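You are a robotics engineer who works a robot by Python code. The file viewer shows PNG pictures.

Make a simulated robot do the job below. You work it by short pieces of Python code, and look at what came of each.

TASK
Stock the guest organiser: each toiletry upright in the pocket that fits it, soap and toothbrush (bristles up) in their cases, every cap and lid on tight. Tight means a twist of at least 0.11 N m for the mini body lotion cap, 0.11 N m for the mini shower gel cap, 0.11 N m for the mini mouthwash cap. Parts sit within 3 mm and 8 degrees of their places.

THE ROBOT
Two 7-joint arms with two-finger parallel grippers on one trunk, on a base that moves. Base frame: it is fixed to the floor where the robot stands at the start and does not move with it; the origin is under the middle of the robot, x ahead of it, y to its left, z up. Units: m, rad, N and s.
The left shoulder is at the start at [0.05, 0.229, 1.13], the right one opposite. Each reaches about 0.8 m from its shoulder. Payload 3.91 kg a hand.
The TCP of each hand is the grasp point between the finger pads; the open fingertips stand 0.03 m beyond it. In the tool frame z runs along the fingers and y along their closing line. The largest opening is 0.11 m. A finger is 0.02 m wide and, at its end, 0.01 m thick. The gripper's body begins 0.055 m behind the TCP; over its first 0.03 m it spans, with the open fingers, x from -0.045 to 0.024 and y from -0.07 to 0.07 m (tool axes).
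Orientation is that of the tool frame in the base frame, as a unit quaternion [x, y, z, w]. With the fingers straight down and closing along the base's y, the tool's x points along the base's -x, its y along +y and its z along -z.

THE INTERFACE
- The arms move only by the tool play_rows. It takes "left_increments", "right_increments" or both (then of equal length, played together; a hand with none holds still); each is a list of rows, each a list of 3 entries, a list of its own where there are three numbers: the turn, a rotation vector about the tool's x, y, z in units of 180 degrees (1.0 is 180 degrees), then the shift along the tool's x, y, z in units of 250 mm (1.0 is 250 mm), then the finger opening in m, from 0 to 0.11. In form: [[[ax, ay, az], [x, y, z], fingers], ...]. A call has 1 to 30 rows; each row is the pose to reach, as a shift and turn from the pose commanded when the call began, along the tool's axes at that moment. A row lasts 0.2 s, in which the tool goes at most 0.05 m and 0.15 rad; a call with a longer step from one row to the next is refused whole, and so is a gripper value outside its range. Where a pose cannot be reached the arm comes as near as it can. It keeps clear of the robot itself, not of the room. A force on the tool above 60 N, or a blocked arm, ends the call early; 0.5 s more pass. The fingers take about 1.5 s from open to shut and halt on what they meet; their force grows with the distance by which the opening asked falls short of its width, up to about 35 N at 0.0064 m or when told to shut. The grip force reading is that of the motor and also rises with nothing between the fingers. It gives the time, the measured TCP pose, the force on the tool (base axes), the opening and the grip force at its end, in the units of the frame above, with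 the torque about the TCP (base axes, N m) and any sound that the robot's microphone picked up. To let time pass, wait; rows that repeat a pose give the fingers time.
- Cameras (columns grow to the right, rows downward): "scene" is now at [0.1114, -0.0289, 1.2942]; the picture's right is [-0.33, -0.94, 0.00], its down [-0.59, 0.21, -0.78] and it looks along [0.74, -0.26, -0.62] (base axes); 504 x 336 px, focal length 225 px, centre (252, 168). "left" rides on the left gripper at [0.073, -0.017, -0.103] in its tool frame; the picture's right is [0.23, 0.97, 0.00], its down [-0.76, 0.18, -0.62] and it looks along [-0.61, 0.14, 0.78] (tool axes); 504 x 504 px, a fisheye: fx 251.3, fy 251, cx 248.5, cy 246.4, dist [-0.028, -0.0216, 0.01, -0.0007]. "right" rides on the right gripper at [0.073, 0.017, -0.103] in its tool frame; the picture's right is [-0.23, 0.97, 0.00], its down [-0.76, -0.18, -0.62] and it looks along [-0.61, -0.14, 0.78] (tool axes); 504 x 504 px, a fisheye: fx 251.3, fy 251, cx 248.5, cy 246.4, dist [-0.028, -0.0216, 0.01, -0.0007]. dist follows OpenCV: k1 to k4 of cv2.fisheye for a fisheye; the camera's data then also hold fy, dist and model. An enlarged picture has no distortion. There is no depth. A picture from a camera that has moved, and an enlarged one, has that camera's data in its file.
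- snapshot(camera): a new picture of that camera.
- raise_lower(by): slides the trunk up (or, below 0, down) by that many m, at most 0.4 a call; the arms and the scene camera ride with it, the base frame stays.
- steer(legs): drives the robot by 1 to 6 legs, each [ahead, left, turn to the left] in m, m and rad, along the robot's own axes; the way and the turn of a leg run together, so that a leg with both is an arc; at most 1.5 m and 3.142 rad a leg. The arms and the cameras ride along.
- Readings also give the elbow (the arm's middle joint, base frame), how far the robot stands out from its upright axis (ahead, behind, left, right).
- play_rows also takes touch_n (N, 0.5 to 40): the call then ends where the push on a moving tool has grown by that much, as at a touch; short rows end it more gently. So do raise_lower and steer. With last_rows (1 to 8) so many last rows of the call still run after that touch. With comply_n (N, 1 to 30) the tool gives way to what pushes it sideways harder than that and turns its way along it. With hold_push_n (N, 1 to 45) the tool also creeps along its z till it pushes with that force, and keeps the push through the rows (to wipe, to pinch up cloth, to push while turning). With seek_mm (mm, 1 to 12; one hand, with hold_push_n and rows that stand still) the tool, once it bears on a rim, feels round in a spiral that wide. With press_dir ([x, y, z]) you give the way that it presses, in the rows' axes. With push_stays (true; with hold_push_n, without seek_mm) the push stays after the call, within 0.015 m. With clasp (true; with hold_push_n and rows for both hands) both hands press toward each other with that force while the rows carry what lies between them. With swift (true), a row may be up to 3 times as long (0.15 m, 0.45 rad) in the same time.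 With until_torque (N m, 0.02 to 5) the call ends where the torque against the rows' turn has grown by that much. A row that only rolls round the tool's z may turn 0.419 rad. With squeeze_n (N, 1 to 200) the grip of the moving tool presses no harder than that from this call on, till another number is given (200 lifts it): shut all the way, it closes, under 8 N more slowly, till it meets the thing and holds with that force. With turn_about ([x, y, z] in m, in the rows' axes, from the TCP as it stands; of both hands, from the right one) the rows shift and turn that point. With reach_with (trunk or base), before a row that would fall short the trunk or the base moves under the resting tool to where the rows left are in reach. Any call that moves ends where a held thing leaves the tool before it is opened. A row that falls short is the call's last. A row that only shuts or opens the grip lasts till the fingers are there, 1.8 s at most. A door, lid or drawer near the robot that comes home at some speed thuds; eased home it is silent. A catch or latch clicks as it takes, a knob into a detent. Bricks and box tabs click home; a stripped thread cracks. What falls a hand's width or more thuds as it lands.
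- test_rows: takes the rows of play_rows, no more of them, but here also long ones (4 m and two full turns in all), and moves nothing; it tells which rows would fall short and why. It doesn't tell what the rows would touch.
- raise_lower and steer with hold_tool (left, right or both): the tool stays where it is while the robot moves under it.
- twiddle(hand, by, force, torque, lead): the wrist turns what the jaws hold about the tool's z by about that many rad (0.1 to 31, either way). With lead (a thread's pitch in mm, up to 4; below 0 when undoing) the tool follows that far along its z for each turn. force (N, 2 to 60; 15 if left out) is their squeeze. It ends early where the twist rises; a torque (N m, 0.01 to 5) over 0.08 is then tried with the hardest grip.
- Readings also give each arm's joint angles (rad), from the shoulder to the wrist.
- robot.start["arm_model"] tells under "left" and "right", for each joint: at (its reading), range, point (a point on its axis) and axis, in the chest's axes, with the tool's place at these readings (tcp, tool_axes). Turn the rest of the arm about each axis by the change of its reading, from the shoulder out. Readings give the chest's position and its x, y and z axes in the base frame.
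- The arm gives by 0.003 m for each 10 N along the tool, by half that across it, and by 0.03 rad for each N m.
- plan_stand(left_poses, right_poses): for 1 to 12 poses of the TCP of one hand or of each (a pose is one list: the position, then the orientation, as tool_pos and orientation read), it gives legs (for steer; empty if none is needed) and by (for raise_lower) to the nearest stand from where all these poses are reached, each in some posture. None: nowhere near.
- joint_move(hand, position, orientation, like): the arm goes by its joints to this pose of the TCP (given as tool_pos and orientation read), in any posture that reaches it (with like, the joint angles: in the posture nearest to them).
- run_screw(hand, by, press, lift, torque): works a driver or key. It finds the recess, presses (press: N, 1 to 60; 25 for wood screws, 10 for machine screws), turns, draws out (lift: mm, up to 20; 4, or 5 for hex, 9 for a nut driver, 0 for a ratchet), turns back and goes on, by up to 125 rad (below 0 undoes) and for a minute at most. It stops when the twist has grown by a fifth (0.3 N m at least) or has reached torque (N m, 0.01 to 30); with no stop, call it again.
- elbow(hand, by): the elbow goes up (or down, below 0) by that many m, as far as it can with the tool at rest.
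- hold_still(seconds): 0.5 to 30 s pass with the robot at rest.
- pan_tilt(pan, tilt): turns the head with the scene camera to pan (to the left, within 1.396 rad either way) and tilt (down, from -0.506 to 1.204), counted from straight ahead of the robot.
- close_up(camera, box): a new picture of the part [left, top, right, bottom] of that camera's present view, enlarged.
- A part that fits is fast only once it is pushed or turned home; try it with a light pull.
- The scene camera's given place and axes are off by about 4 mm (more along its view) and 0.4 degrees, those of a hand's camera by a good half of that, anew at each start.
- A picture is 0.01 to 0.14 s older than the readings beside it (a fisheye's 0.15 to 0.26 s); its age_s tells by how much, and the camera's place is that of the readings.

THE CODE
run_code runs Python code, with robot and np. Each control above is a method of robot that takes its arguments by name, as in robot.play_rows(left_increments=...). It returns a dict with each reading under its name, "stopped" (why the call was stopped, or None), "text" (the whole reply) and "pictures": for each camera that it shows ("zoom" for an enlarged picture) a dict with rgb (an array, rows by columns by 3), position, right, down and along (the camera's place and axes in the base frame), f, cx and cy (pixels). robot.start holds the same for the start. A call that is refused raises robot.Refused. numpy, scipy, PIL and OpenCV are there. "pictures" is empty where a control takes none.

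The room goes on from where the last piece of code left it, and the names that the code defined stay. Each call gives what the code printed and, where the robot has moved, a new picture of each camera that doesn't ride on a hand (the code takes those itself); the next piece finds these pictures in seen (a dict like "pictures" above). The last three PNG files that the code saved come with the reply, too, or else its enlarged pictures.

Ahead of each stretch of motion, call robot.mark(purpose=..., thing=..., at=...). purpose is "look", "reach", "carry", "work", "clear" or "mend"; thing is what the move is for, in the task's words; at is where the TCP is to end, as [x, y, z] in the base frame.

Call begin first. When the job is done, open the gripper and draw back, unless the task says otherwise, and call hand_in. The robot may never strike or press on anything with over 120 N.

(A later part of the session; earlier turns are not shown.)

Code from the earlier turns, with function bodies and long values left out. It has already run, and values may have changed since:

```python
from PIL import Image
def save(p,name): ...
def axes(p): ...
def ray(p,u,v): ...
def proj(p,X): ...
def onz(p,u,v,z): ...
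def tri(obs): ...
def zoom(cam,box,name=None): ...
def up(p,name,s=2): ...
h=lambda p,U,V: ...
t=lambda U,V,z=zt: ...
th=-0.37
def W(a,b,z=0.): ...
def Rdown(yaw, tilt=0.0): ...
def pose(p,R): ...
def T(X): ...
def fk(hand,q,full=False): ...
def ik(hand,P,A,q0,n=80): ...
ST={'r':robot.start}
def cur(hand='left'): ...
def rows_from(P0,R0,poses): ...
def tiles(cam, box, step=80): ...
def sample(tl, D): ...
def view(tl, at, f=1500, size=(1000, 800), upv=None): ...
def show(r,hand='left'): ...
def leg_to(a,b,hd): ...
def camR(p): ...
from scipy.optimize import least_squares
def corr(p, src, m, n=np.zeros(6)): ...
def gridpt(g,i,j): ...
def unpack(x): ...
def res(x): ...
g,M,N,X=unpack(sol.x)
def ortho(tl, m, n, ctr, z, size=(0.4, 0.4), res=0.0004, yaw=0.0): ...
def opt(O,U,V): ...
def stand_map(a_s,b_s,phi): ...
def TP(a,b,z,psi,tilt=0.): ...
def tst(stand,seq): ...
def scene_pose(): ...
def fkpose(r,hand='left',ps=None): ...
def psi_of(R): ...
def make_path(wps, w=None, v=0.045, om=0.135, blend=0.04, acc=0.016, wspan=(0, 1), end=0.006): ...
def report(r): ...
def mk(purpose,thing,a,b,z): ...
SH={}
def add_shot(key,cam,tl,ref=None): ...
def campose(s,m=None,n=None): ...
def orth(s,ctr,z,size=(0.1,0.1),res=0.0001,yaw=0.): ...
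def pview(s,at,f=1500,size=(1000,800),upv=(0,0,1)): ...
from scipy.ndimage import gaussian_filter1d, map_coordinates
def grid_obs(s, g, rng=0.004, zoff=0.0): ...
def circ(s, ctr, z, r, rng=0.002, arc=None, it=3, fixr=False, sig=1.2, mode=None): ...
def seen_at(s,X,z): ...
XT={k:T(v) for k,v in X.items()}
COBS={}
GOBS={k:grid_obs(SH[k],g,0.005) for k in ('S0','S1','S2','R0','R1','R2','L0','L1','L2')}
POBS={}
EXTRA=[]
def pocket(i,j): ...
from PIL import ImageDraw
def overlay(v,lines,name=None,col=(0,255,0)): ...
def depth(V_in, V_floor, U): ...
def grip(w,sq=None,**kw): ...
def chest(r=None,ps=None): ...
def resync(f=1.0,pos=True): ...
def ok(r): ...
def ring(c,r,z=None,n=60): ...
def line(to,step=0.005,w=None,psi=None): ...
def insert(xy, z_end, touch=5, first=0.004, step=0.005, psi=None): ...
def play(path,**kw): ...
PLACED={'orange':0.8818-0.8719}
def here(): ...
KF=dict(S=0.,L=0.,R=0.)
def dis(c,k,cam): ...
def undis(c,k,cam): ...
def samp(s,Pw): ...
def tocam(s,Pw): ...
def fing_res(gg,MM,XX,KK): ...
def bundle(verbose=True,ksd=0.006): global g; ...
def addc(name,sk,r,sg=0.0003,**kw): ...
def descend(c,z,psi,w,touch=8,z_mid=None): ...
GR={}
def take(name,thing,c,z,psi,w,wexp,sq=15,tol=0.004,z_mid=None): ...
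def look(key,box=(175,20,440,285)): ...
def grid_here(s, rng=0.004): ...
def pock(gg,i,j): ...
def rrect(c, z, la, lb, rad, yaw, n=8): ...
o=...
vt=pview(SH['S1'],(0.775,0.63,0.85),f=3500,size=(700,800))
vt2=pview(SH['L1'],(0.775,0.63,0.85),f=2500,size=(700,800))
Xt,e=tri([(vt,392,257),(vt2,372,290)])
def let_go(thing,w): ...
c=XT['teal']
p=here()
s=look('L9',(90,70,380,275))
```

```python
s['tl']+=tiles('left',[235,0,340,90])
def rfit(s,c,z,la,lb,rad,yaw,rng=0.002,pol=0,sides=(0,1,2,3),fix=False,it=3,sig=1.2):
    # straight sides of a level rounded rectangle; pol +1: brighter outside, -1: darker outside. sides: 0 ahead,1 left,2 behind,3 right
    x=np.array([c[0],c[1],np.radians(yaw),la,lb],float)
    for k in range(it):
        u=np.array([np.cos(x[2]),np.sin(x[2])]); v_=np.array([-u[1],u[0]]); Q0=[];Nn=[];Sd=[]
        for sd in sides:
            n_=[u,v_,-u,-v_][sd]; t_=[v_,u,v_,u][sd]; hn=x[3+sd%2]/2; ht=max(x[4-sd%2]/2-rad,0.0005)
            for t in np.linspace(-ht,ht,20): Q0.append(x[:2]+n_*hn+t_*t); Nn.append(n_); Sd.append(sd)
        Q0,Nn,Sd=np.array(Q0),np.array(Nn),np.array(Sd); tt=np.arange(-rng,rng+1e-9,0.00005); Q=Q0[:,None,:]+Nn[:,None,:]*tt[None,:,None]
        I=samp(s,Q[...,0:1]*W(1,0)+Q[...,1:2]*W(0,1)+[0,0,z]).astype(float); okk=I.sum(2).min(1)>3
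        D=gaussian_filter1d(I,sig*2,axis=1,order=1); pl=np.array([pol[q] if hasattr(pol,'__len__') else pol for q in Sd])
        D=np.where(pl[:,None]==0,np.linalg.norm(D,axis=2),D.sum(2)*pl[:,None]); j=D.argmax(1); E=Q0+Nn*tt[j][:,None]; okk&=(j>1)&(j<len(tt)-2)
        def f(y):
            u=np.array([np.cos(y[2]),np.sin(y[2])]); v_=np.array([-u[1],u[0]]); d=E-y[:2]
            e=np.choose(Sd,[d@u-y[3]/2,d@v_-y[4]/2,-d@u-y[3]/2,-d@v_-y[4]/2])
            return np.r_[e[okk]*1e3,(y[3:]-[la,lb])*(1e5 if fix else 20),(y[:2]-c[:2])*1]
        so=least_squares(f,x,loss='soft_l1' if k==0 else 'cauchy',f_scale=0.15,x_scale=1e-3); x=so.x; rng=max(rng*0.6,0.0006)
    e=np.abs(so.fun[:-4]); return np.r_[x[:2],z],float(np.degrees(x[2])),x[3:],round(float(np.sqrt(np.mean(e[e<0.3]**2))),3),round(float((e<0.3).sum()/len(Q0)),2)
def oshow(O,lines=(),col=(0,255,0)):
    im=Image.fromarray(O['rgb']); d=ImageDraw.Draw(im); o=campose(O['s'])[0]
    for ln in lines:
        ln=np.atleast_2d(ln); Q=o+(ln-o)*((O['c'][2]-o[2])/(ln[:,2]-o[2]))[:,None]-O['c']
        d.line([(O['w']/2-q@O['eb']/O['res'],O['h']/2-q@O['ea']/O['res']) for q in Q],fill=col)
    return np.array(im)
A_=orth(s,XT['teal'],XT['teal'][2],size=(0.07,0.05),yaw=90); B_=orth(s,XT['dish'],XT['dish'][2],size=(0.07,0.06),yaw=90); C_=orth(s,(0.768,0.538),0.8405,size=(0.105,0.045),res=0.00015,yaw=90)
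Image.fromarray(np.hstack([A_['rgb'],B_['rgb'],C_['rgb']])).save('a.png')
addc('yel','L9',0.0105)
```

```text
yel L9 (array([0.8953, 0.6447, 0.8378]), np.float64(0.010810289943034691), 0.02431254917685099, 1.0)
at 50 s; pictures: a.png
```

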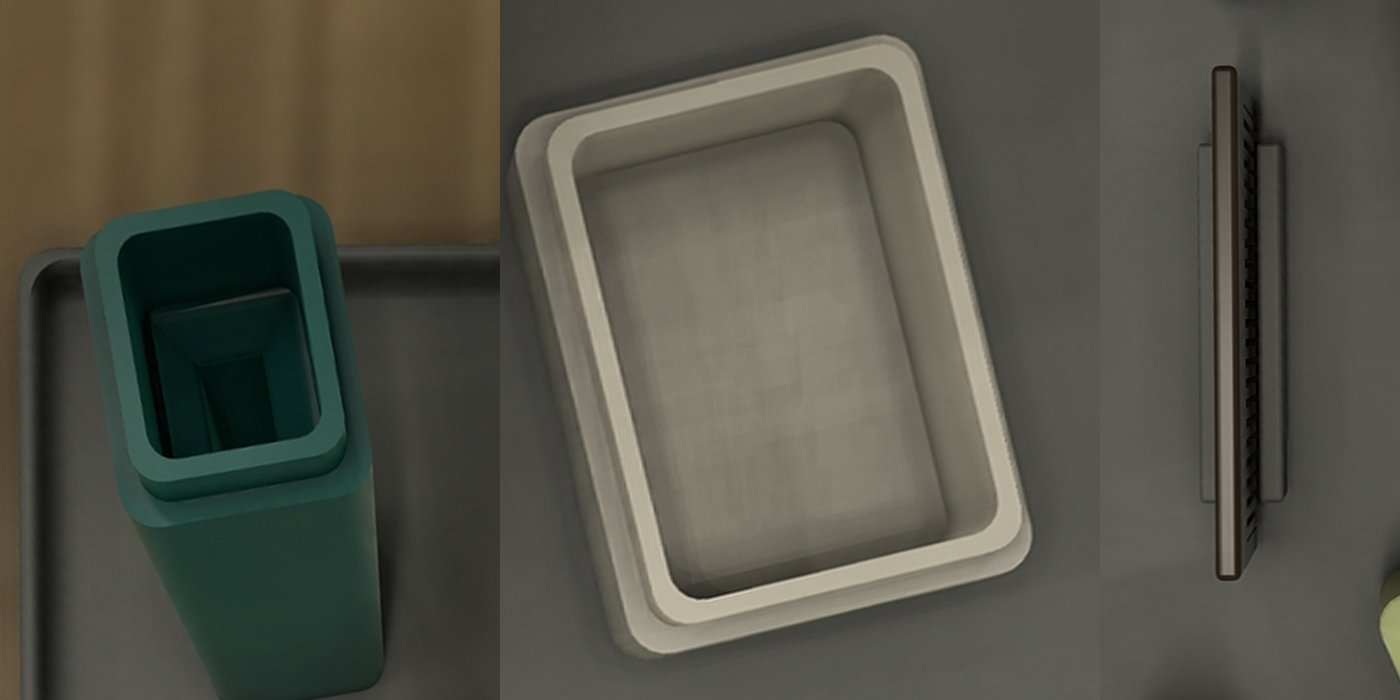

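```python
ft=rfit(s,(0.7681,0.6165),XT['teal'][2],0.0225,0.0175,0.003,99.5,pol=1); print(ft)
fd=rfit(s,opt(B_,285,333),XT['dish'][2],0.047,0.034,0.004,104,pol=1); print(fd)
fc=rfit(s,opt(C_,126,323),0.8405,0.077,0.0036,0.001,90.4,rng=0.001); print(fc)
POBS['teal'].append(('L9',tocam(s,W(*ft[0]))[0],0.0003)); POBS['dish'].append(('L9',tocam(s,W(*fd[0]))[0],0.0003))
fd3=rfit(SH['L3'],XT['dish'],XT['dish'][2],0.047,0.034,0.004,104,pol=1,rng=0.0025); print(fd3); POBS['dish'].append(('L3',tocam(SH['L3'],W(*fd3[0]))[0],0.0005))
_b=bundle
LSD=[.0007]*3+[.0012]*3
import types
def bundle(verbose=True,ksd=0.003):
    global g
    keys=sorted(set(k for k in GOBS if len(GOBS[k]))|set(o[0] for v in POBS.values() for o in v if len(v)>1)); pk=[k for k in POBS if len(POBS[k])>1]; nk=len(keys)
    GA={k:(np.array([o[0] for o in GOBS[k]]),np.array([o[1] for o in GOBS[k]]),np.array([o[2] for o in GOBS[k]])) for k in GOBS if len(GOBS[k])}
    def un(x): return x[:6],dict(S=x[6:12],L=x[12:18],R=x[18:24]),dict(zip('SLR',x[24:27])),{k:x[27+6*i:33+6*i] for i,k in enumerate(keys)},{k:x[27+6*nk+3*i:30+6*nk+3*i] for i,k in enumerate(pk)}
    PA={k:[(n_,c,sg) for n_ in pk for kk,c,sg in POBS[n_] if kk==k] for k in keys}
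    def rs(x):
        gg,MM,KK,NN,XX=un(x); o_=[]
        ea=np.array([np.cos(gg[3]),np.sin(gg[3]),0]); eb=np.array([-np.sin(gg[3]),np.cos(gg[3]),0])
        for k in keys:
            cam=SH[k]['cam']; o,R=campose(SH[k],MM[cam],NN[k]); R=R.as_matrix()
            if k in GA:
                ax,kk,c=GA[k]; d=undis(c,KK[cam],cam)@R.T; t=(gg[2]-o[2])/d[:,2]; P=o+d*t[:,None]-gg[:3]
                o_.append(np.where(ax==1,P@eb-kk*gg[5],P@ea)/(t*0.0004))
            if PA[k]:
                d=(np.array([XX[p[0]] for p in PA[k]])-o)@R; d/=np.linalg.norm(d,axis=1)[:,None]
                o_.append((np.cross(d,undis(np.array([p[1] for p in PA[k]]),KK[cam],cam))/np.array([p[2] for p in PA[k]])[:,None]).ravel())
        a=np.concatenate(o_); o_=[np.sign(a)*np.sqrt(8*(np.sqrt(1+a**2/4)-1))]
        o_+=[MM['S']/[.003,.003,.005,.005,.005,.005],MM['L']/[.0015,.0015,.003,.003,.003,.003],MM['R']/[.0015,.0015,.003,.003,.003,.003],[(gg[4]-0.0895)/0.001],x[24:27]/ksd]
        for k in keys: o_.append(NN[k]/dict(S=[.0002]*3+[.0003]*3,L=LSD,R=[.0008]*3+[.002]*3)[SH[k]['cam']])
        for f in EXTRA: o_.append(np.atleast_1d(f(gg,MM,XX,KK)))
        return np.concatenate(o_)
    x0=np.r_[g,M['S'],M['L'],M['R'],[KF[c]+1e-7 for c in 'SLR'],np.ravel([SH[k]['n'] for k in keys]),np.ravel([W(*XT[k]) for k in pk])]
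    so=least_squares(rs,x0,x_scale=0.001,max_nfev=8); g,MM,KK,NN,XX=un(so.x); M.update(MM); KF.update(KK)
    for k in keys: SH[k]['n']=NN[k]
    for k in pk: XT[k]=T(XX[k])
    print('rms %.3f'%np.sqrt(np.mean(so.fun**2)),'grid',T(g[:3]),'%.2f'%np.degrees(g[3]-th),'%.5f'%g[5],'L',(M['L']*1e3).round(2),'K',{k:round(float(v),4) for k,v in KF.items()})
    if verbose:
        for k in keys:
            if k[0]=='L': print(k,(T(SH[k]['R0'].apply(NN[k][:3]))*1e3).round(2),(T(SH[k]['R0'].apply(NN[k][3:]))*1e3).round(2))
        print({k:XT[k].round(4).tolist() for k in pk})
bundle()
```

```text
(array([0.768 , 0.6165, 0.8961]), 99.74788216736977, array([0.0229, 0.0177]), 0.024, 1.0)
(array([0.8329, 0.5861, 0.8239]), 103.58818649948378, array([0.048 , 0.0338]), 0.024, 1.0)
(array([0.764 , 0.5424, 0.8405]), 90.481962455257, array([0.0764, 0.0028]), 0.015, 1.0)
(array([0.8325, 0.5848, 0.8239]), 103.67717022189105, array([0.0479, 0.0337]), 0.054, 1.0)
rms 0.381 grid [ 0.6597 -0.1448  0.8346] 4.79 0.07003 L [ 0.53  1.64 -3.55 -3.99  1.26 -0.11] K {'S': 0.0, 'L': 0.0004, 'R': 0.0006}
L0 [ 0.02  0.72 -0.07] [ 0.36 -0.37  0.7 ]
L1 [0.08 0.73 0.02] [ 0.3  -0.4   1.32]
L2 [ 0.78 -0.44 -0.64] [-0.05 -0.52  0.24]
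L3 [-0.13  0.54 -0.01] [ 0.48  0.71 -1.57]
L5 [0.66 0.56 0.23] [ 0.36 -0.3  -0.3 ]
L6 [0.72 0.37 2.6 ] [ 0.2  -0.08 -0.44]
L7 [-0.78 -0.55 -0.76] [-0.85 -0.05  1.12]
L8 [-0.15 -0.11  0.28] [ 0.16  0.12 -0.77]
L9 [ 0.63 -1.57 -0.49] [-0.99 -0.37 -0.13]
{'c_yel': [1.0581, 0.052, 0.8156], 'c_pink': [0.9779, 0.0873, 0.8157], 'c_blue': [0.9637, 0.0143, 0.8204], 'c_red': [1.0302, 0.0005, 0.8283], 'c_green': [1.0854, -0.0049, 0.8209], 'c_orange': [0.9999, -0.0474, 0.8204], 'c_purple': [0.9467, -0.0408, 0.8205], 'c_teal': [1.069, 0.1145, 0.8774], 'c_white': [1.0622, -0.0612, 0.8223], 'brush': [1.0489, 0.4578, 0.9573], 'soap': [0.8105, 0.4814, 0.8321], 'dish': [0.8332, 0.5839, 0.8254], 'combR': [0.7635, 0.5001, 0.8413], 'holderFR': [1.0381, 0.4432, 0.8042], 'corner': [1.1628, 0.7579, 0.7914], 'orange': [0.8979, 0.4629, 0.8951], 'blue': [0.9004, 0.5161, 0.8932], 'green': [0.9764, 0.5012, 0.8991], 'red': [0.7554, 0.4607, 0.861], 'yel': [0.8954, 0.6424, 0.8382], 'teal': [0.7688, 0.6133, 0.8985]}
at 50 s; pictures: none, as the robot has not moved
```

```python
def local(s):
    q=dict(s); q['n']=np.zeros(6); return q
_=grid_here(local(SH['L6'])); _=grid_here(local(SH['L8']))
ft=rfit(local(s),XT['teal'],0.899,0.0225,0.0175,0.003,99.7,pol=1); print(ft)
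c=ft[0]
if take('teal','toothbrush case',c,0.875,ft[1],0.048,0.0255):
    pk=pocket(2,0); mk('carry','toothbrush case',pk[0],pk[1],0.917)
    r=play(make_path([(c[0],c[1],0.96,ft[1]),(0.80,0.25,0.985,97),(0.76,0.0,1.0,95),(pk[0],pk[1],0.995,94.8),(pk[0],pk[1],0.917,94.8)],blend=[0.035,0.12,0.08,0.035]))
    if ok(r):
        s=look('L10'); gg=grid_here(s); pk=pock(gg,2,0); P,R=s['ref']
        zt_=c[2]+T(P)[2]-GR['teal']['z']; o=rfit(s,T(P),zt_,0.0225,0.0175,0.003,94.8,pol=1); print('rim',o,'in tool',R.inv().apply(W(*o[0])-P)*1e3,'pocket',pk)
        print('pre-grasp in tool',GR['teal']['R'].inv().apply(W(*c)-GR['teal']['P'])*1e3)
        v=pview(s,(pk[0],pk[1],0.875),f=1700,size=(900,1200))
        overlay(v,[rrect(pk,pk[2],0.036,0.031,0.004,94.8),rrect(T(P),zt_-0.0955,0.031,0.0255,0.003,94.8),rrect(T(P),zt_-0.007,0.031,0.0255,0.003,94.8)],'a.png')
```

```text
grid here: n 31 9 shift mm [-0.71 -0.43 -2.61] yaw 4.82 rms mm 0.048
grid here: n 37 9 shift mm [ 0.17  0.03 -0.29] yaw 4.84 rms mm 0.018
(array([0.7684, 0.6151, 0.899 ]), 99.79037575771508, array([0.0225, 0.0174]), 0.026, 1.0)
stop: None | T [0.7673 0.6156 0.875 ] yawT 99.8 zaxis [-0.    -0.004 -1.   ] w 0.0486 gf 0.0 F [-0.3, 0.5, 0.0] Tq [-0.01, -0.04, 0.01]
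   q [1.735, 2.496, -1.696, 1.517, -1.696, 1.539, -1.496] elbow [0.472 0.567 1.077] chest [0.2579 0.15   1.1193] base [0.2975, 0.0428, -1.244] clock 54.0
   fk [0.7679 0.6155 0.8754] fk-cmd mm [-0.48  0.34  0.44] mrad [-4.1  0.6  0.3] | read-fk mm [-0.57  0.14 -0.44] mrad [-0.4 -0.4 -0.9]
    ["left joints allow a turn about the tool's z of: [1.396, -4.712]", 'stops so far: 1, the hardest at 70 N']
stop: None | T [0.7673 0.6157 0.875 ] yawT 99.8 zaxis [-0.    -0.004 -1.   ] w 0.0256 gf 13.6 F [-0.7, -0.5, -0.5] Tq [0.01, 0.01, -0.01]
   q [1.735, 2.496, -1.696, 1.515, -1.696, 1.538, -1.496] elbow [0.472 0.567 1.077] chest [0.2578 0.1499 1.1192] base [0.2975, 0.0428, -1.244] clock 55.6
   fk [0.7679 0.6161 0.8753] fk-cmd mm [-0.43  0.98  0.3 ] mrad [-3.9 -0.1  2.2] | read-fk mm [-0.65 -0.39 -0.3 ] mrad [-0.6  0.4 -2.9]
    ["left joints allow a turn about the tool's z of: [1.396, -4.712]", 'stops so far: 1, the hardest at 70 N']
stop: None | T [ 0.7036 -0.1416  0.9178] yawT 94.9 zaxis [-0.001 -0.002 -1.   ] w 0.0258 gf 13.3 F [0.2, 0.2, -0.6] Tq [-0.01, 0.0, 0.0]
   q [1.457, 0.586, -1.447, 1.536, -1.667, 1.625, 0.328] elbow [0.756 0.154 1.092] chest [0.2581 0.1499 1.1201] base [0.2975, 0.0428, -1.244] clock 60.6
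   fk [ 0.7034 -0.1417  0.9171] fk-cmd mm [-0.82 -0.72  0.07] mrad [-2.3  1.6  1.1] | read-fk mm [0.21 0.11 0.73] mrad [ 0.6 -0.6  1.3]
    ["left joints allow a turn about the tool's z of: [3.316, -2.618]", 'stops so far: 1, the hardest at 70 N']
grid here: n 34 9 shift mm [-0.84 -0.92 -0.87] yaw 4.77 rms mm 0.031
rim (array([ 0.7035, -0.143 ,  0.9408]), 95.16407727491642, array([0.0231, 0.0174]), 0.125, 0.66) in tool [  1.2992   0.0495 -23.6949] pocket [ 0.7034 -0.142   0.8338]
pre-grasp in tool [  1.1262  -0.2428 -23.6936]
at 61 s; pictures: scene, a.png
```

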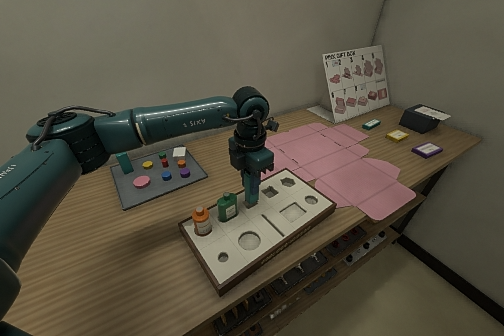

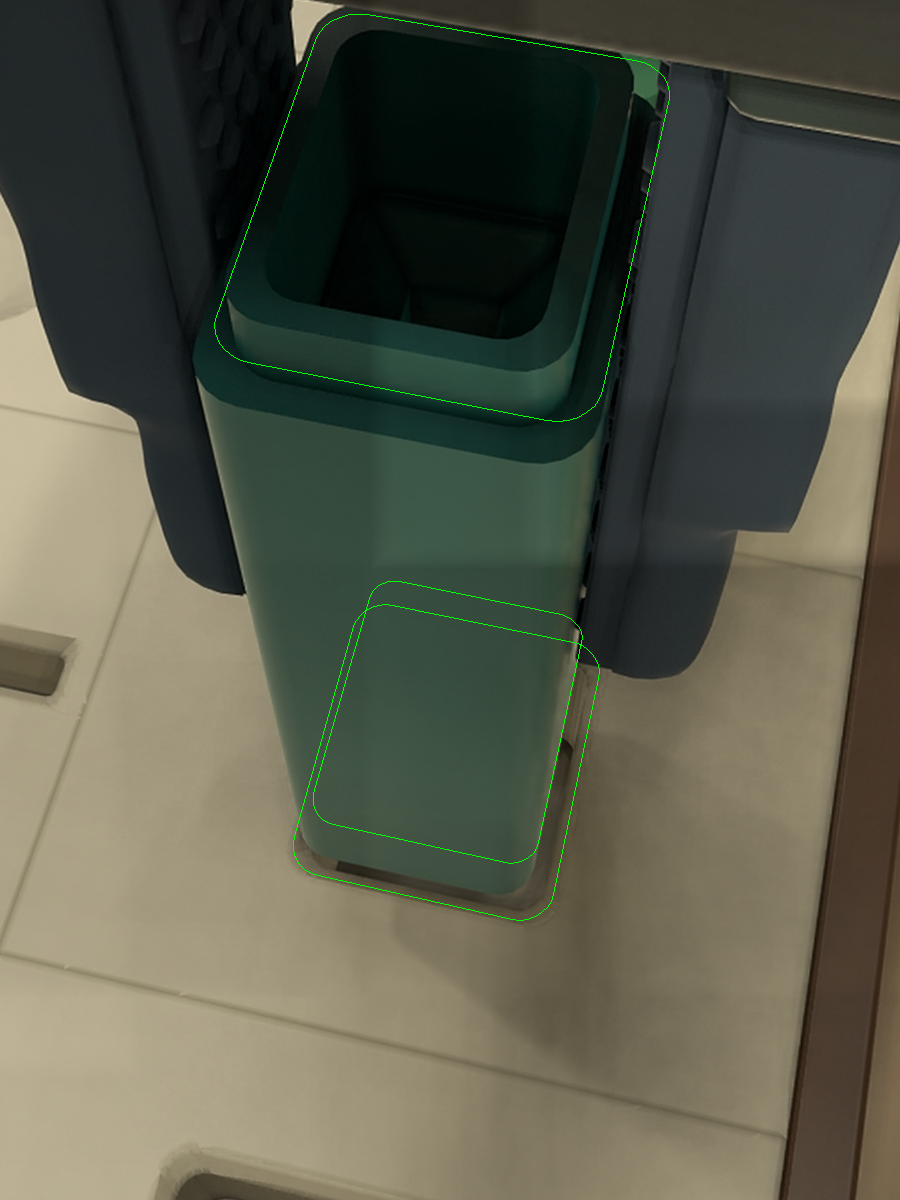

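```python
ZT=0.8025
zb=ZT+T(P)[2]-GR['teal']['z']; print(zb)
fb=rfit(s,(0.7034,-0.145),zb,0.031,0.0256,0.004,94.8,sides=(2,),fix=True,rng=0.0015); print(fb)
O=orth(s,(0.7034,-0.15),zb,size=(0.04,0.06),res=0.00005,yaw=94.8)
Image.fromarray(oshow(O,[rrect(pk,pk[2],0.0365,0.031,0.0045,94.8),rrect(pk,zb,0.031,0.0256,0.003,94.8)])).save('a.png')
```

```text
0.8442717926494143
(array([ 0.7034, -0.1454,  0.8443]), 94.70583271103492, array([0.031 , 0.0256]), 0.04, 1.0)
at 61 s; pictures: a.png
```

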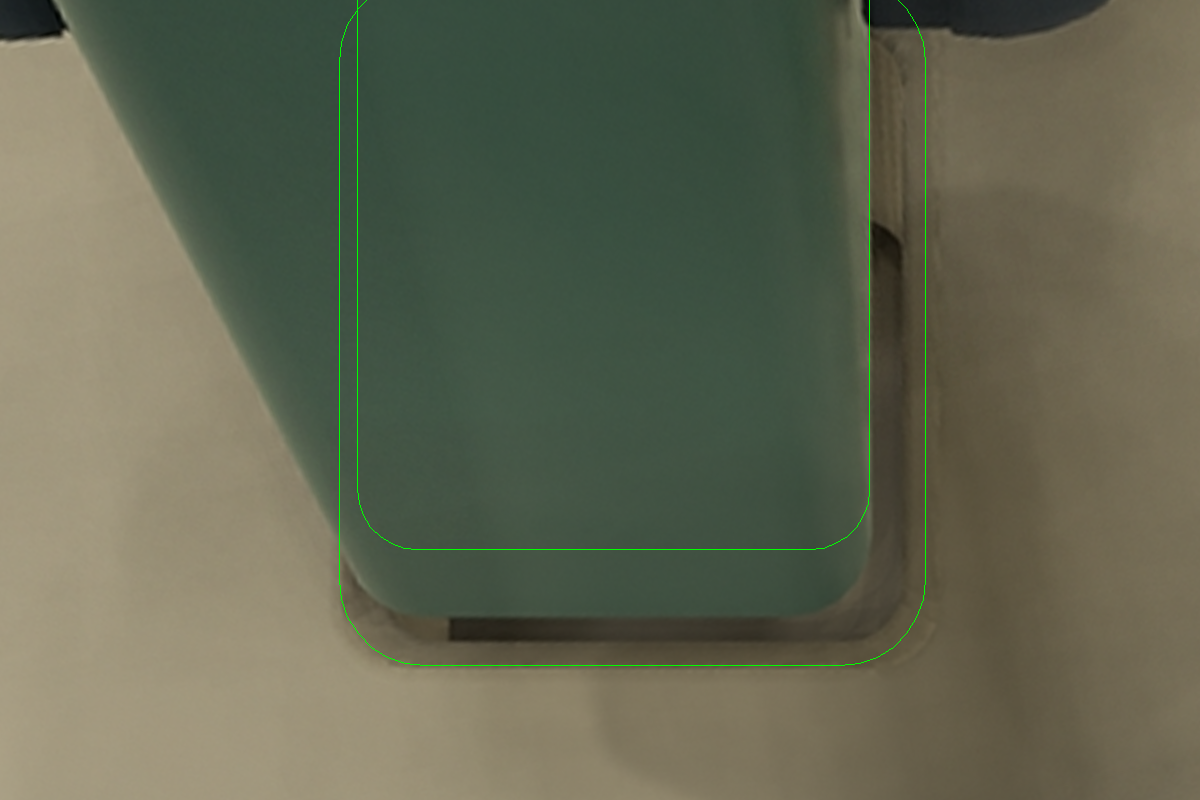

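```python
mk('carry','toothbrush case',0.7033,-0.1385,0.882)
r=insert((0.7033,-0.1385),0.876); rise=here()[2]-GR['teal']['z']; print('rise',rise)
if r['stopped'] and abs(rise-0.0065)<0.0025:
    PLACED['teal']=rise
    r=let_go('toothbrush case',0.045)
    c=XT['blue']; p=here()
    mk('reach','blue bottle',c[0],c[1],0.955)
    r=play(make_path([(p[0],p[1],0.985,94.8),(0.82,0.2,0.98,97),(c[0],c[1],0.955,99.5)],w=0.052,blend=[0.025,0.2],wspan=(0.2,1)))
    s=look('L11',(100,110,400,275))
    o=addc('blue','L11',0.0086)
    O=orth(s,o[0],0.875,size=(0.16,0.22),res=0.0002,yaw=99.5); save(O,'a.png')
```

```text
stop: stopped in row 9 (left hand): the force on the tool changed by as much as was asked; the commanded pose now lies on the row's line, as far along as the tool got | T [ 0.7041 -0.1391  0.8808] yawT 94.8 zaxis [-0.001 -0.002 -1.   ] w 0.0258 gf 13.7 F [-1.0, -0.4, 1.2] Tq [-0.03, 0.05, 0.0]
   q [1.396, 0.593, -1.475, 1.538, -1.714, 1.562, 0.325] elbow [0.755 0.159 1.076] chest [0.2579 0.1499 1.1201] base [0.2975, 0.0428, -1.244] clock 63.0
   fk [ 0.7032 -0.1381  0.8803] fk-cmd mm [-0.13  0.35  4.25] mrad [-0.9  1.7  0.9] | read-fk mm [ 0.88 -0.97  0.55] mrad [-0.8 -0.7 -1.3]
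    ["left joints allow a turn about the tool's z of: [3.316, -2.618]", 'stops so far: 1, the hardest at 70 N', "stopped in row 9 (left hand): the force on the tool changed by as much as was asked; the commanded pose now lies on the row's line, as far along as the tool got"]
rise 0.004950809565664627
stop: None | T [ 0.7041 -0.1391  0.8807] yawT 94.8 zaxis [-0.001 -0.002 -1.   ] w 0.0447 gf 0.1 F [-0.5, 0.2, -0.4] Tq [-0.02, -0.02, 0.03]
   q [1.396, 0.593, -1.475, 1.538, -1.714, 1.562, 0.325] elbow [0.755 0.159 1.076] chest [0.2581 0.1499 1.1201] base [0.2975, 0.0428, -1.244] clock 63.6
   fk [ 0.7033 -0.1382  0.8802] fk-cmd mm [-0.04  0.34 -0.06] mrad [-0.8  1.9  1. ] | read-fk mm [ 0.89 -0.92  0.51] mrad [-0.9 -0.8 -1.3]
    ["left joints allow a turn about the tool's z of: [3.316, -2.618]", 'stops so far: 1, the hardest at 70 N']
stop: None | T [0.901  0.517  0.9559] yawT 99.3 zaxis [-0.003 -0.005 -1.   ] w 0.0514 gf 0.1 F [0.1, -0.6, 0.9] Tq [-0.01, -0.02, -0.03]
   q [1.461, 2.059, -1.452, 1.321, -1.524, 1.606, -1.271] elbow [0.602 0.539 1.134] chest [0.2576 0.152  1.1166] base [0.2975, 0.0428, -1.244] clock 68.3
   fk [0.9003 0.5171 0.955 ] fk-cmd mm [-0.07  0.94 -0.03] mrad [-1.9  1.9 -4.4] | read-fk mm [ 0.73 -0.06  0.93] mrad [-3.4  1.   0.4]
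    ["left joints allow a turn about the tool's z of: [1.745, -4.189]", 'stops so far: 1, the hardest at 70 N']
blue L11 (array([0.9003, 0.5153, 0.8932]), np.float64(0.008638486025267738), 0.024830225690032248, 1.0)
at 68 s; pictures: scene, a.png
```

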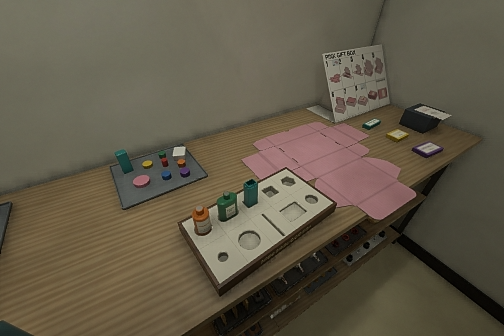

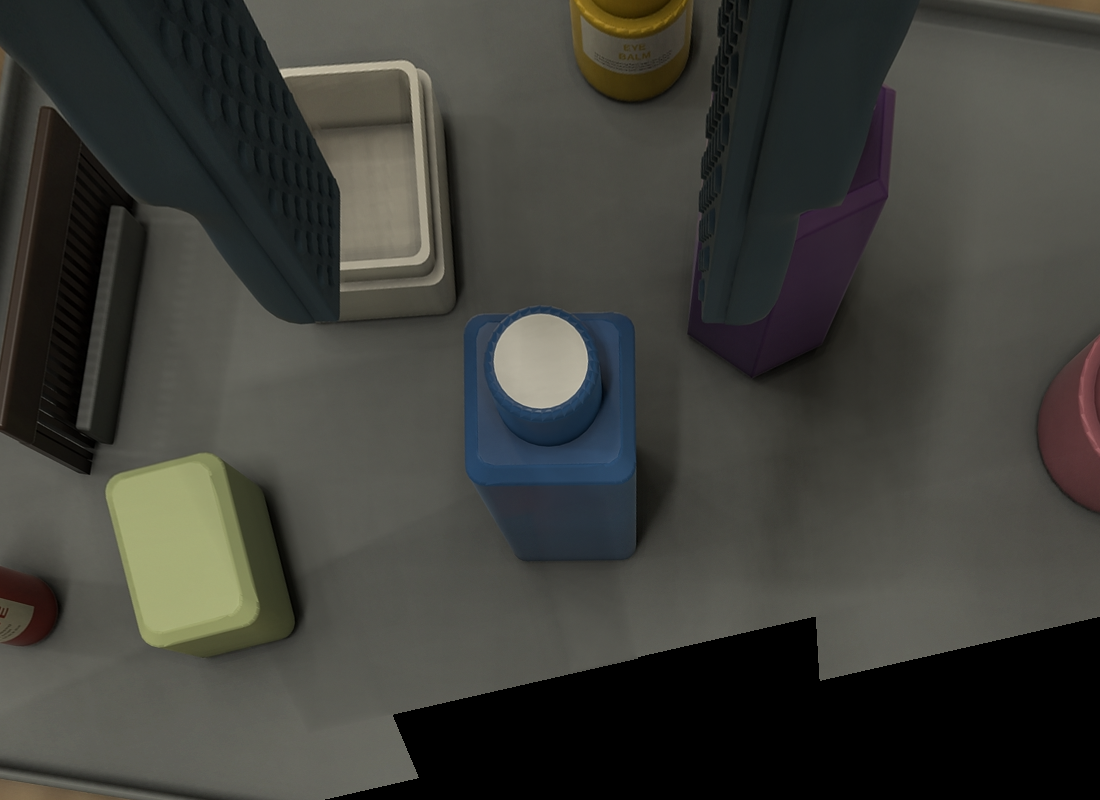

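```python
c=o[0]
def foot_view(s,pk,zb,lines,psi,name='a.png',back=0.012):
    cc=np.array(pk[:2])-back*np.array([np.cos(np.radians(psi)),np.sin(np.radians(psi))])
    O=orth(s,cc,zb,size=(0.06,0.08),res=0.00007,yaw=psi); Image.fromarray(oshow(O,lines)).save(name); return O
if take('blue','blue bottle',c,0.872,99.7,0.052,0.034):
    pk=pocket(3,0); mk('carry','blue bottle',pk[0],pk[1],0.914)
    r=play(make_path([(c[0],c[1],0.93,99.7),(0.84,0.25,0.975,97),(0.77,-0.03,1.0,95),(pk[0],pk[1],0.998,94.8),(pk[0],pk[1],0.914,94.8)],blend=[0.035,0.12,0.08,0.035]))
    if ok(r):
        s=look('L12'); gg=grid_here(s); pk=pock(gg,3,0); P,R=s['ref']
        zb=ZT+T(P)[2]-GR['blue']['z']; fb=rfit(s,T(P),zb,0.0342,0.0342,0.004,94.8,sides=(2,),fix=True,rng=0.004); print('foot',fb,'pocket',pk,'tool',T(P))
        foot_view(s,pk,zb,[rrect(pk,pk[2],0.0398,0.0398,0.005,94.8),rrect(pk,zb,0.0342,0.0342,0.003,94.8)],94.8)
```

```text
stop: None | T [0.901  0.5152 0.8719] yawT 99.8 zaxis [-0.003 -0.001 -1.   ] w 0.0514 gf 0.1 F [0.4, 0.3, 0.0] Tq [0.01, -0.01, 0.02]
   q [1.513, 2.037, -1.737, 1.314, -1.487, 1.37, -1.262] elbow [0.607 0.536 1.122] chest [0.2576 0.1521 1.1165] base [0.2975, 0.0428, -1.244] clock 72.0
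   fk [0.8997 0.5156 0.872 ] fk-cmd mm [-0.55  0.37  0.04] mrad [-1.2  3.5  1. ] | read-fk mm [ 1.26 -0.47 -0.14] mrad [ 0.5 -0.8  1.5]
    ["left joints allow a turn about the tool's z of: [1.745, -4.189]", 'stops so far: 1, the hardest at 70 N']
stop: None | T [0.9006 0.5151 0.8728] yawT 99.8 zaxis [ 0.001 -0.003 -1.   ] w 0.0337 gf 13.6 F [0.2, -0.4, -0.4] Tq [-0.01, 0.0, -0.05]
   q [1.513, 2.037, -1.733, 1.314, -1.487, 1.372, -1.262] elbow [0.607 0.536 1.122] chest [0.2576 0.152  1.1165] base [0.2975, 0.0428, -1.244] clock 73.3
   fk [0.9002 0.5152 0.8733] fk-cmd mm [-0.04 -0.08  1.26] mrad [-2.6  1.7  0.9] | read-fk mm [ 0.34 -0.06 -0.46] mrad [-0.2 -2.5  1.6]
    ["left joints allow a turn about the tool's z of: [1.745, -4.189]", 'stops so far: 1, the hardest at 70 N']
stop: None | T [ 0.7102 -0.2109  0.9153] yawT 94.9 zaxis [ 0.001  0.002 -1.   ] w 0.0337 gf 14.0 F [-0.2, 0.6, -0.7] Tq [0.0, 0.02, 0.03]
   q [1.466, 0.351, -1.44, 1.171, -1.698, 1.618, 0.199] elbow [0.724 0.09  1.092] chest [0.2584 0.151  1.122 ] base [0.2975, 0.0428, -1.244] clock 78.4
   fk [ 0.7098 -0.2111  0.915 ] fk-cmd mm [-0.29 -0.28  0.95] mrad [-0.7  0.7  3.1] | read-fk mm [0.44 0.15 0.35] mrad [ 2.4 -1.8 -0.6]
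    ["left joints allow a turn about the tool's z of: [3.142, -2.793]", 'stops so far: 1, the hardest at 70 N']
grid here: n 18 7 shift mm [-1.33 -0.94  0.32] yaw 4.70 rms mm 0.017
foot (array([ 0.7098, -0.2109,  0.8442]), 96.10213950237289, array([0.0342, 0.0342]), 0.088, 1.0) pocket [ 0.7087 -0.2118  0.835 ] tool [ 0.7098 -0.2111  0.915 ]
at 78 s; pictures: scene, a.png
```

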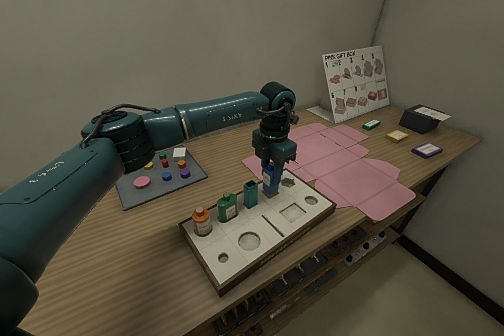

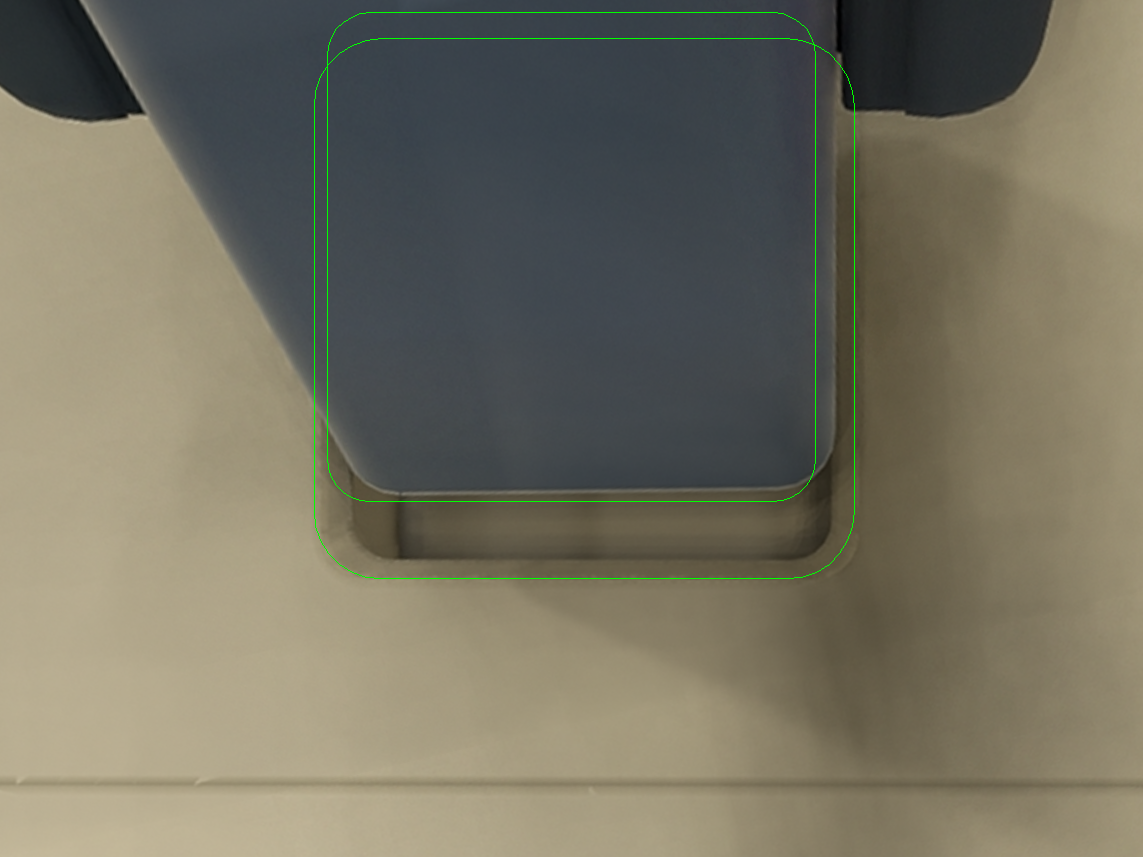

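```python
mk('carry','blue bottle',0.7086,-0.212,0.884)
r=insert((0.7087,-0.2119),0.878,psi=94.1); rise=here()[2]-GR['blue']['z']; print('rise',rise)
if r['stopped'] and abs(rise-0.0105)<0.003:
    PLACED['blue']=rise
    r=let_go('blue bottle',0.05)
    o_,R_=campose(SH['S1']); d=R_.apply(undis(COBS['purple']['S1'],KF['S'],'S')); c=T(o_+d*(0.8895-o_[2])/d[2]); XT['purple']=c; print(c); p=here()
    mk('reach','purple bottle',c[0],c[1],0.952)
    r=play(make_path([(p[0],p[1],0.985,94.8),(0.83,0.2,0.98,95),(c[0],c[1],0.952,95)],w=0.058,blend=[0.025,0.2],wspan=(0.2,1)))
    s=look('L13',(80,110,400,275))
    o=addc('purple','L13',0.0103,rng=0.003); addc('pink','L13',0.0184,rng=0.006); addc('yel','L13',0.0107)
    O=orth(s,o[0],0.871,size=(0.14,0.2),res=0.0002,yaw=95); save(O,'a.png')
```

```text
stop: stopped in row 8 (left hand): the force on the tool changed by as much as was asked; the commanded pose now lies on the row's line, as far along as the tool got | T [ 0.7099 -0.211   0.8833] yawT 94.2 zaxis [ 0.001 -0.003 -1.   ] w 0.0337 gf 13.5 F [0.6, -0.2, 0.3] Tq [-0.03, 0.0, 0.0]
   q [1.417, 0.346, -1.463, 1.157, -1.726, 1.562, 0.18] elbow [0.722 0.089 1.078] chest [0.2583 0.151  1.122 ] base [0.2975, 0.0428, -1.244] clock 80.7
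   fk [ 0.7097 -0.2112  0.8826] fk-cmd mm [1.02 0.73 4.6 ] mrad [-0.7 -0.4  2.9] | read-fk mm [0.21 0.22 0.7 ] mrad [-2.1 -0.2 -1.1]
    ["left joints allow a turn about the tool's z of: [3.142, -2.793]", 'stops so far: 1, the hardest at 70 N', "stopped in row 8 (left hand): the force on the tool changed by as much as was asked; the commanded pose now lies on the row's line, as far along as the tool got"]
rise 0.00933498041294789
stop: None | T [ 0.7099 -0.211   0.8833] yawT 94.2 zaxis [ 0.001 -0.003 -1.   ] w 0.0495 gf 0.1 F [-0.5, 0.4, 0.6] Tq [-0.03, 0.0, -0.04]
   q [1.417, 0.346, -1.463, 1.157, -1.726, 1.562, 0.18] elbow [0.722 0.089 1.078] chest [0.2584 0.151  1.122 ] base [0.2975, 0.0428, -1.244] clock 81.5
   fk [ 0.7098 -0.2112  0.8826] fk-cmd mm [ 1.13  0.71 -0.04] mrad [-0.6 -0.4  2.9] | read-fk mm [0.1  0.24 0.74] mrad [-2.2 -0.2 -1.1]
    ["left joints allow a turn about the tool's z of: [3.142, -2.793]", 'stops so far: 1, the hardest at 70 N']
[0.9411 0.578  0.8895]
stop: None | T [0.9409 0.579  0.9524] yawT 95.2 zaxis [ 0.  0. -1.] w 0.0577 gf 0.1 F [0.2, -1.1, 0.7] Tq [0.01, -0.01, -0.01]
   q [1.398, 1.885, -1.438, 0.848, -1.511, 1.583, -1.641] elbow [0.65  0.512 1.139] chest [0.2583 0.151  1.1216] base [0.2975, 0.0428, -1.244] clock 86.7
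   fk [0.9404 0.579  0.9519] fk-cmd mm [-0.65  0.98 -0.13] mrad [1.1 1.1 3.2] | read-fk mm [0.49 0.01 0.53] mrad [-1.1 -1.1  0.1]
    ["left joints allow a turn about the tool's z of: [1.222, -4.538]", 'stops so far: 1, the hardest at 70 N']
purple L13 (array([0.9408, 0.5777, 0.8895]), np.float64(0.010134959654857702), 0.02215232016673749, 0.9777777777777777)
pink L13 (array([1.0564, 0.5647, 0.838 ]), np.float64(0.019459042675899707), 0.16227342400994393, 0.25555555555555554)
yel L13 (array([0.895 , 0.642 , 0.8382]), np.float64(0.010834643222101379), 0.021172694414411542, 1.0)
at 87 s; pictures: scene, a.png
```

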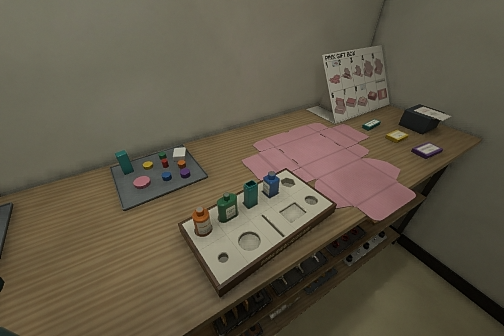

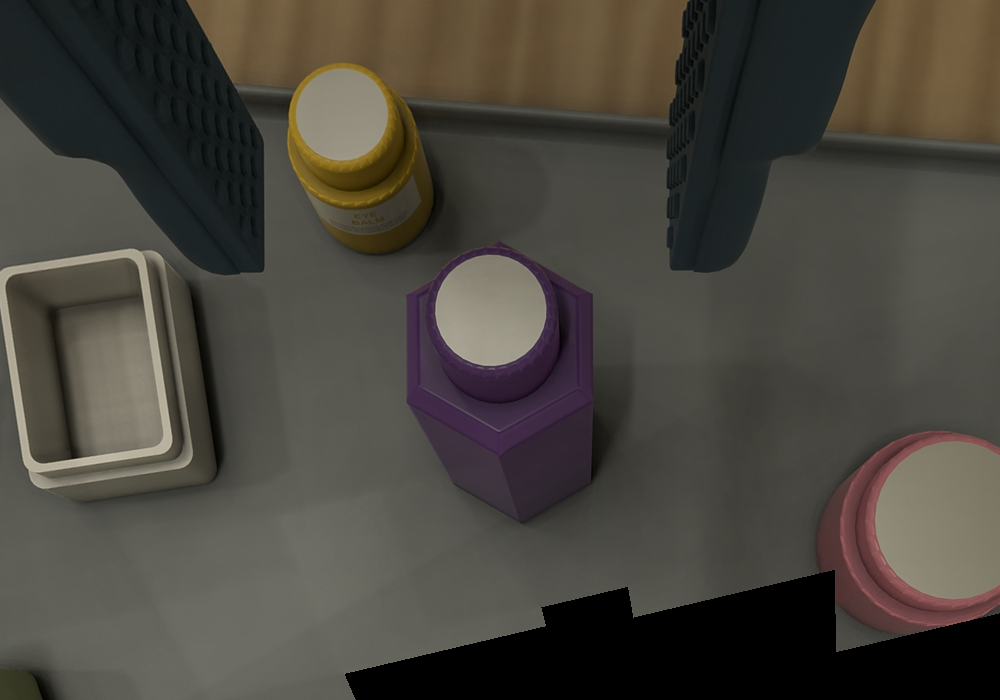

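```python
c=o[0]
def hexa(c,z,af,yaw): 
    r_=af/np.sqrt(3); return np.array([W(c[0]+r_*np.cos(a),c[1]+r_*np.sin(a),z) for a in np.radians(yaw+60*np.arange(7))])
if take('purple','purple bottle',c,0.869,95,0.056,0.0374):
    pk=pocket(4,0)+[-0.001,-0.001,0]; mk('carry','purple bottle',pk[0],pk[1],0.911)
    r=play(make_path([(c[0],c[1],0.93,95),(0.85,0.25,0.975,95),(0.78,-0.08,0.998,95),(pk[0],pk[1],0.996,94.8),(pk[0],pk[1],0.911,94.8)],blend=[0.035,0.12,0.08,0.035]))
    if ok(r):
        s=look('L14'); P,R=s['ref']; gg=grid_here(s); pk=pock(gg,4,0); print('pocket',pk,'tool',T(P))
        zb=ZT+T(P)[2]-GR['purple']['z']
        foot_view(s,pk,zb,[hexa(pk,pk[2],0.0432,94.8),hexa(pk,zb,0.0374,94.8)],94.8)
```

```text
stop: None | T [0.9394 0.5784 0.8689] yawT 95.2 zaxis [-0.002  0.001 -1.   ] w 0.0554 gf 0.0 F [0.2, 0.1, 0.2] Tq [-0.02, 0.0, 0.02]
   q [1.527, 1.852, -1.845, 0.829, -1.346, 1.347, -1.658] elbow [0.653 0.506 1.119] chest [0.2587 0.1515 1.1233] base [0.2975, 0.0428, -1.244] clock 90.4
   fk [0.94   0.5781 0.8684] fk-cmd mm [-0.77  0.45 -0.64] mrad [ 2.1 -0.2  2.8] | read-fk mm [-0.61  0.21  0.54] mrad [-1.1  1.9  0.5]
    ["left joints allow a turn about the tool's z of: [1.222, -4.712]", 'stops so far: 1, the hardest at 70 N']
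stop: None | T [0.9395 0.5784 0.869 ] yawT 95.2 zaxis [-0.002  0.001 -1.   ] w 0.0368 gf 12.6 F [0.3, 0.3, 0.3] Tq [0.01, -0.01, -0.02]
   q [1.527, 1.85, -1.845, 0.829, -1.346, 1.346, -1.658] elbow [0.656 0.505 1.118] chest [0.2587 0.1516 1.1233] base [0.2975, 0.0428, -1.244] clock 91.7
   fk [0.9408 0.5772 0.8684] fk-cmd mm [-0.01 -0.49 -0.59] mrad [ 2.3 -1.3  0.8] | read-fk mm [-1.27  1.18  0.59] mrad [-1.2  3.   2.5]
    ["left joints allow a turn about the tool's z of: [1.222, -4.712]", 'stops so far: 1, the hardest at 70 N']
stop: None | T [ 0.7145 -0.2816  0.9114] yawT 95.2 zaxis [-0.002 -0.003 -1.   ] w 0.0368 gf 13.2 F [0.1, 0.5, -1.0] Tq [0.0, 0.0, -0.01]
   q [1.499, 0.014, -1.443, 0.574, -1.716, 1.578, -0.052] elbow [0.652 0.014 1.099] chest [0.2567 0.1505 1.1199] base [0.2975, 0.0428, -1.244] clock 97.4
   fk [ 0.7154 -0.2816  0.9108] fk-cmd mm [ 0.46 -0.02 -0.21] mrad [-0.6  0.2  7.7] | read-fk mm [-0.93  0.03  0.61] mrad [-2.8  1.9 -0.9]
    ["left joints allow a turn about the tool's z of: [2.793, -2.967]", 'stops so far: 1, the hardest at 70 N']
grid here: n 4 2 shift mm [-0.37 -0.93  0.  ] yaw 4.92 rms mm 0.007
pocket [ 0.7159 -0.2814  0.8346] tool [ 0.7154 -0.2816  0.9108]
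at 97 s; pictures: scene, a.png
```

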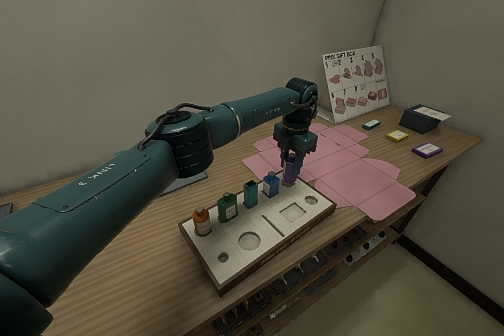

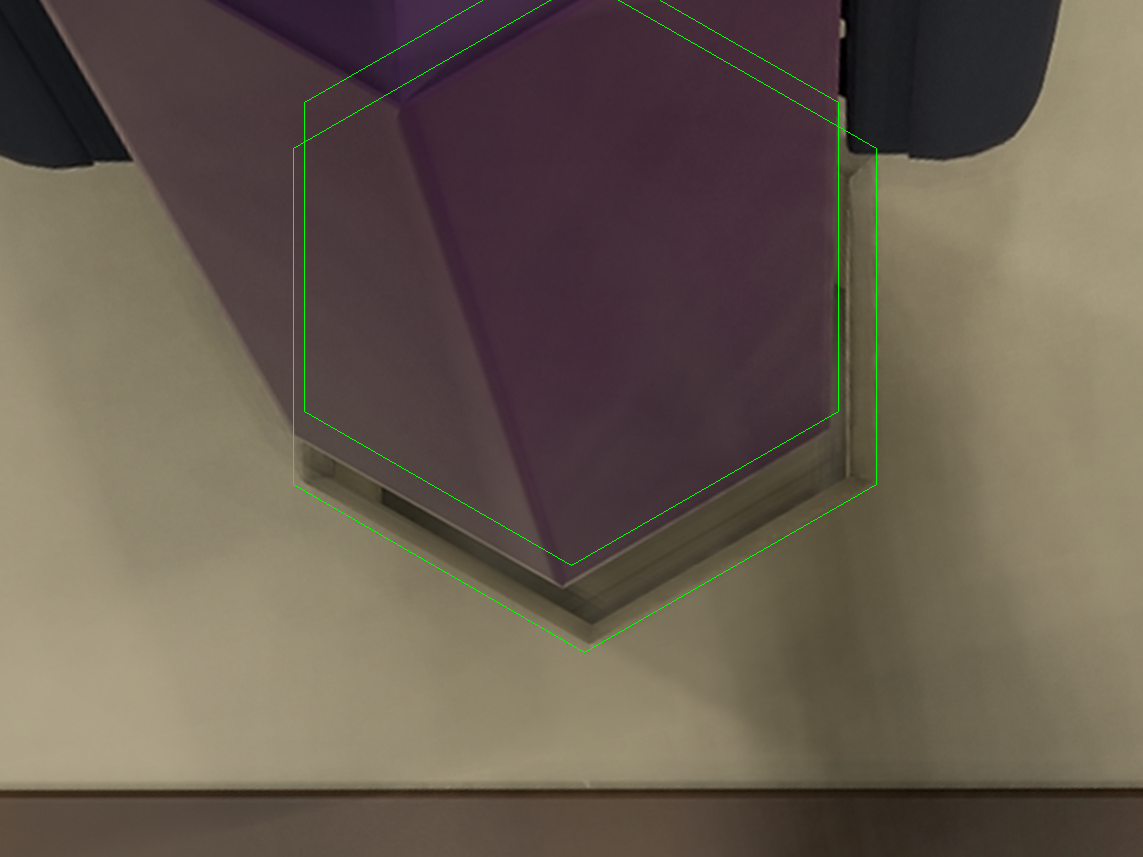

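```python
mk('carry','purple bottle',0.716,-0.279,0.880)
r=insert((0.716,-0.279),0.874); rise=here()[2]-GR['purple']['z']; print('rise',rise)
if r['stopped'] and abs(rise-0.011)<0.003:
    PLACED['purple']=rise
    r=let_go('purple bottle',0.052)
    c=XT['red']; p=here()
    mk('reach','lip salve',c[0],c[1],0.918)
    r=play(make_path([(p[0],p[1],0.98,94.8),(0.80,0.15,0.975,92),(c[0],c[1],0.918,88)],w=0.038,blend=[0.025,0.2],wspan=(0.2,1)))
    s=look('L15',(100,110,380,275))
    o=addc('red','L15',0.0048)
    O=orth(s,o[0]+[0.03,0.02,0],0.84,size=(0.14,0.16),res=0.00015,yaw=90); save(O,'a.png')
```

```text
stop: stopped in row 8 (left hand): the force on the tool changed by as much as was asked; the commanded pose now lies on the row's line, as far along as the tool got | T [ 0.7163 -0.2788  0.8787] yawT 95.1 zaxis [-0.003 -0.001 -1.   ] w 0.0368 gf 13.0 F [0.1, 0.2, 0.3] Tq [0.0, -0.02, 0.01]
   q [1.447, 0.019, -1.459, 0.576, -1.728, 1.525, -0.056] elbow [0.653 0.017 1.086] chest [0.2566 0.1506 1.1199] base [0.2975, 0.0428, -1.244] clock 99.8
   fk [ 0.7155 -0.279   0.8784] fk-cmd mm [-0.52 -0.02  4.37] mrad [-1.1  1.7  5. ] | read-fk mm [0.83 0.17 0.33] mrad [0.5 1.1 0.2]
    ["left joints allow a turn about the tool's z of: [2.793, -2.967]", 'stops so far: 1, the hardest at 70 N', "stopped in row 8 (left hand): the force on the tool changed by as much as was asked; the commanded pose now lies on the row's line, as far along as the tool got"]
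rise 0.009965409501525135
stop: None | T [ 0.7163 -0.2788  0.8786] yawT 95.1 zaxis [-0.003 -0.001 -1.   ] w 0.0518 gf 0.0 F [-0.1, 0.3, 0.2] Tq [0.0, -0.01, 0.02]
   q [1.447, 0.019, -1.459, 0.576, -1.728, 1.525, -0.056] elbow [0.653 0.017 1.086] chest [0.2567 0.1505 1.1199] base [0.2975, 0.0428, -1.244] clock 100.3
   fk [ 0.7156 -0.2791  0.8783] fk-cmd mm [-0.42 -0.06 -0.03] mrad [-1.1  1.7  5. ] | read-fk mm [0.72 0.22 0.26] mrad [0.5 1.1 0.2]
    ["left joints allow a turn about the tool's z of: [2.793, -2.967]", 'stops so far: 1, the hardest at 70 N']
stop: None | T [0.755  0.4604 0.9168] yawT 87.9 zaxis [-0.006 -0.001 -1.   ] w 0.039 gf 0.1 F [-0.2, -0.2, 0.2] Tq [-0.01, 0.02, -0.01]
   q [1.452, 2.468, -1.611, 2.04, -1.538, 1.431, -1.169] elbow [0.48  0.568 1.148] chest [0.2587 0.1513 1.1244] base [0.2975, 0.0428, -1.244] clock 105.1
   fk [0.7553 0.4607 0.9179] fk-cmd mm [-0.08 -0.04 -0.14] mrad [ 0.8  4.3 -3.5] | read-fk mm [-0.3  -0.29 -1.06] mrad [-1.8  1.2  2.5]
    ["left joints allow a turn about the tool's z of: [1.745, -4.189]", 'stops so far: 1, the hardest at 70 N']
red L15 (array([0.7549, 0.4613, 0.861 ]), np.float64(0.004846394439162034), 0.01897523290736491, 1.0)
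at 105 s; pictures: scene, a.png
```

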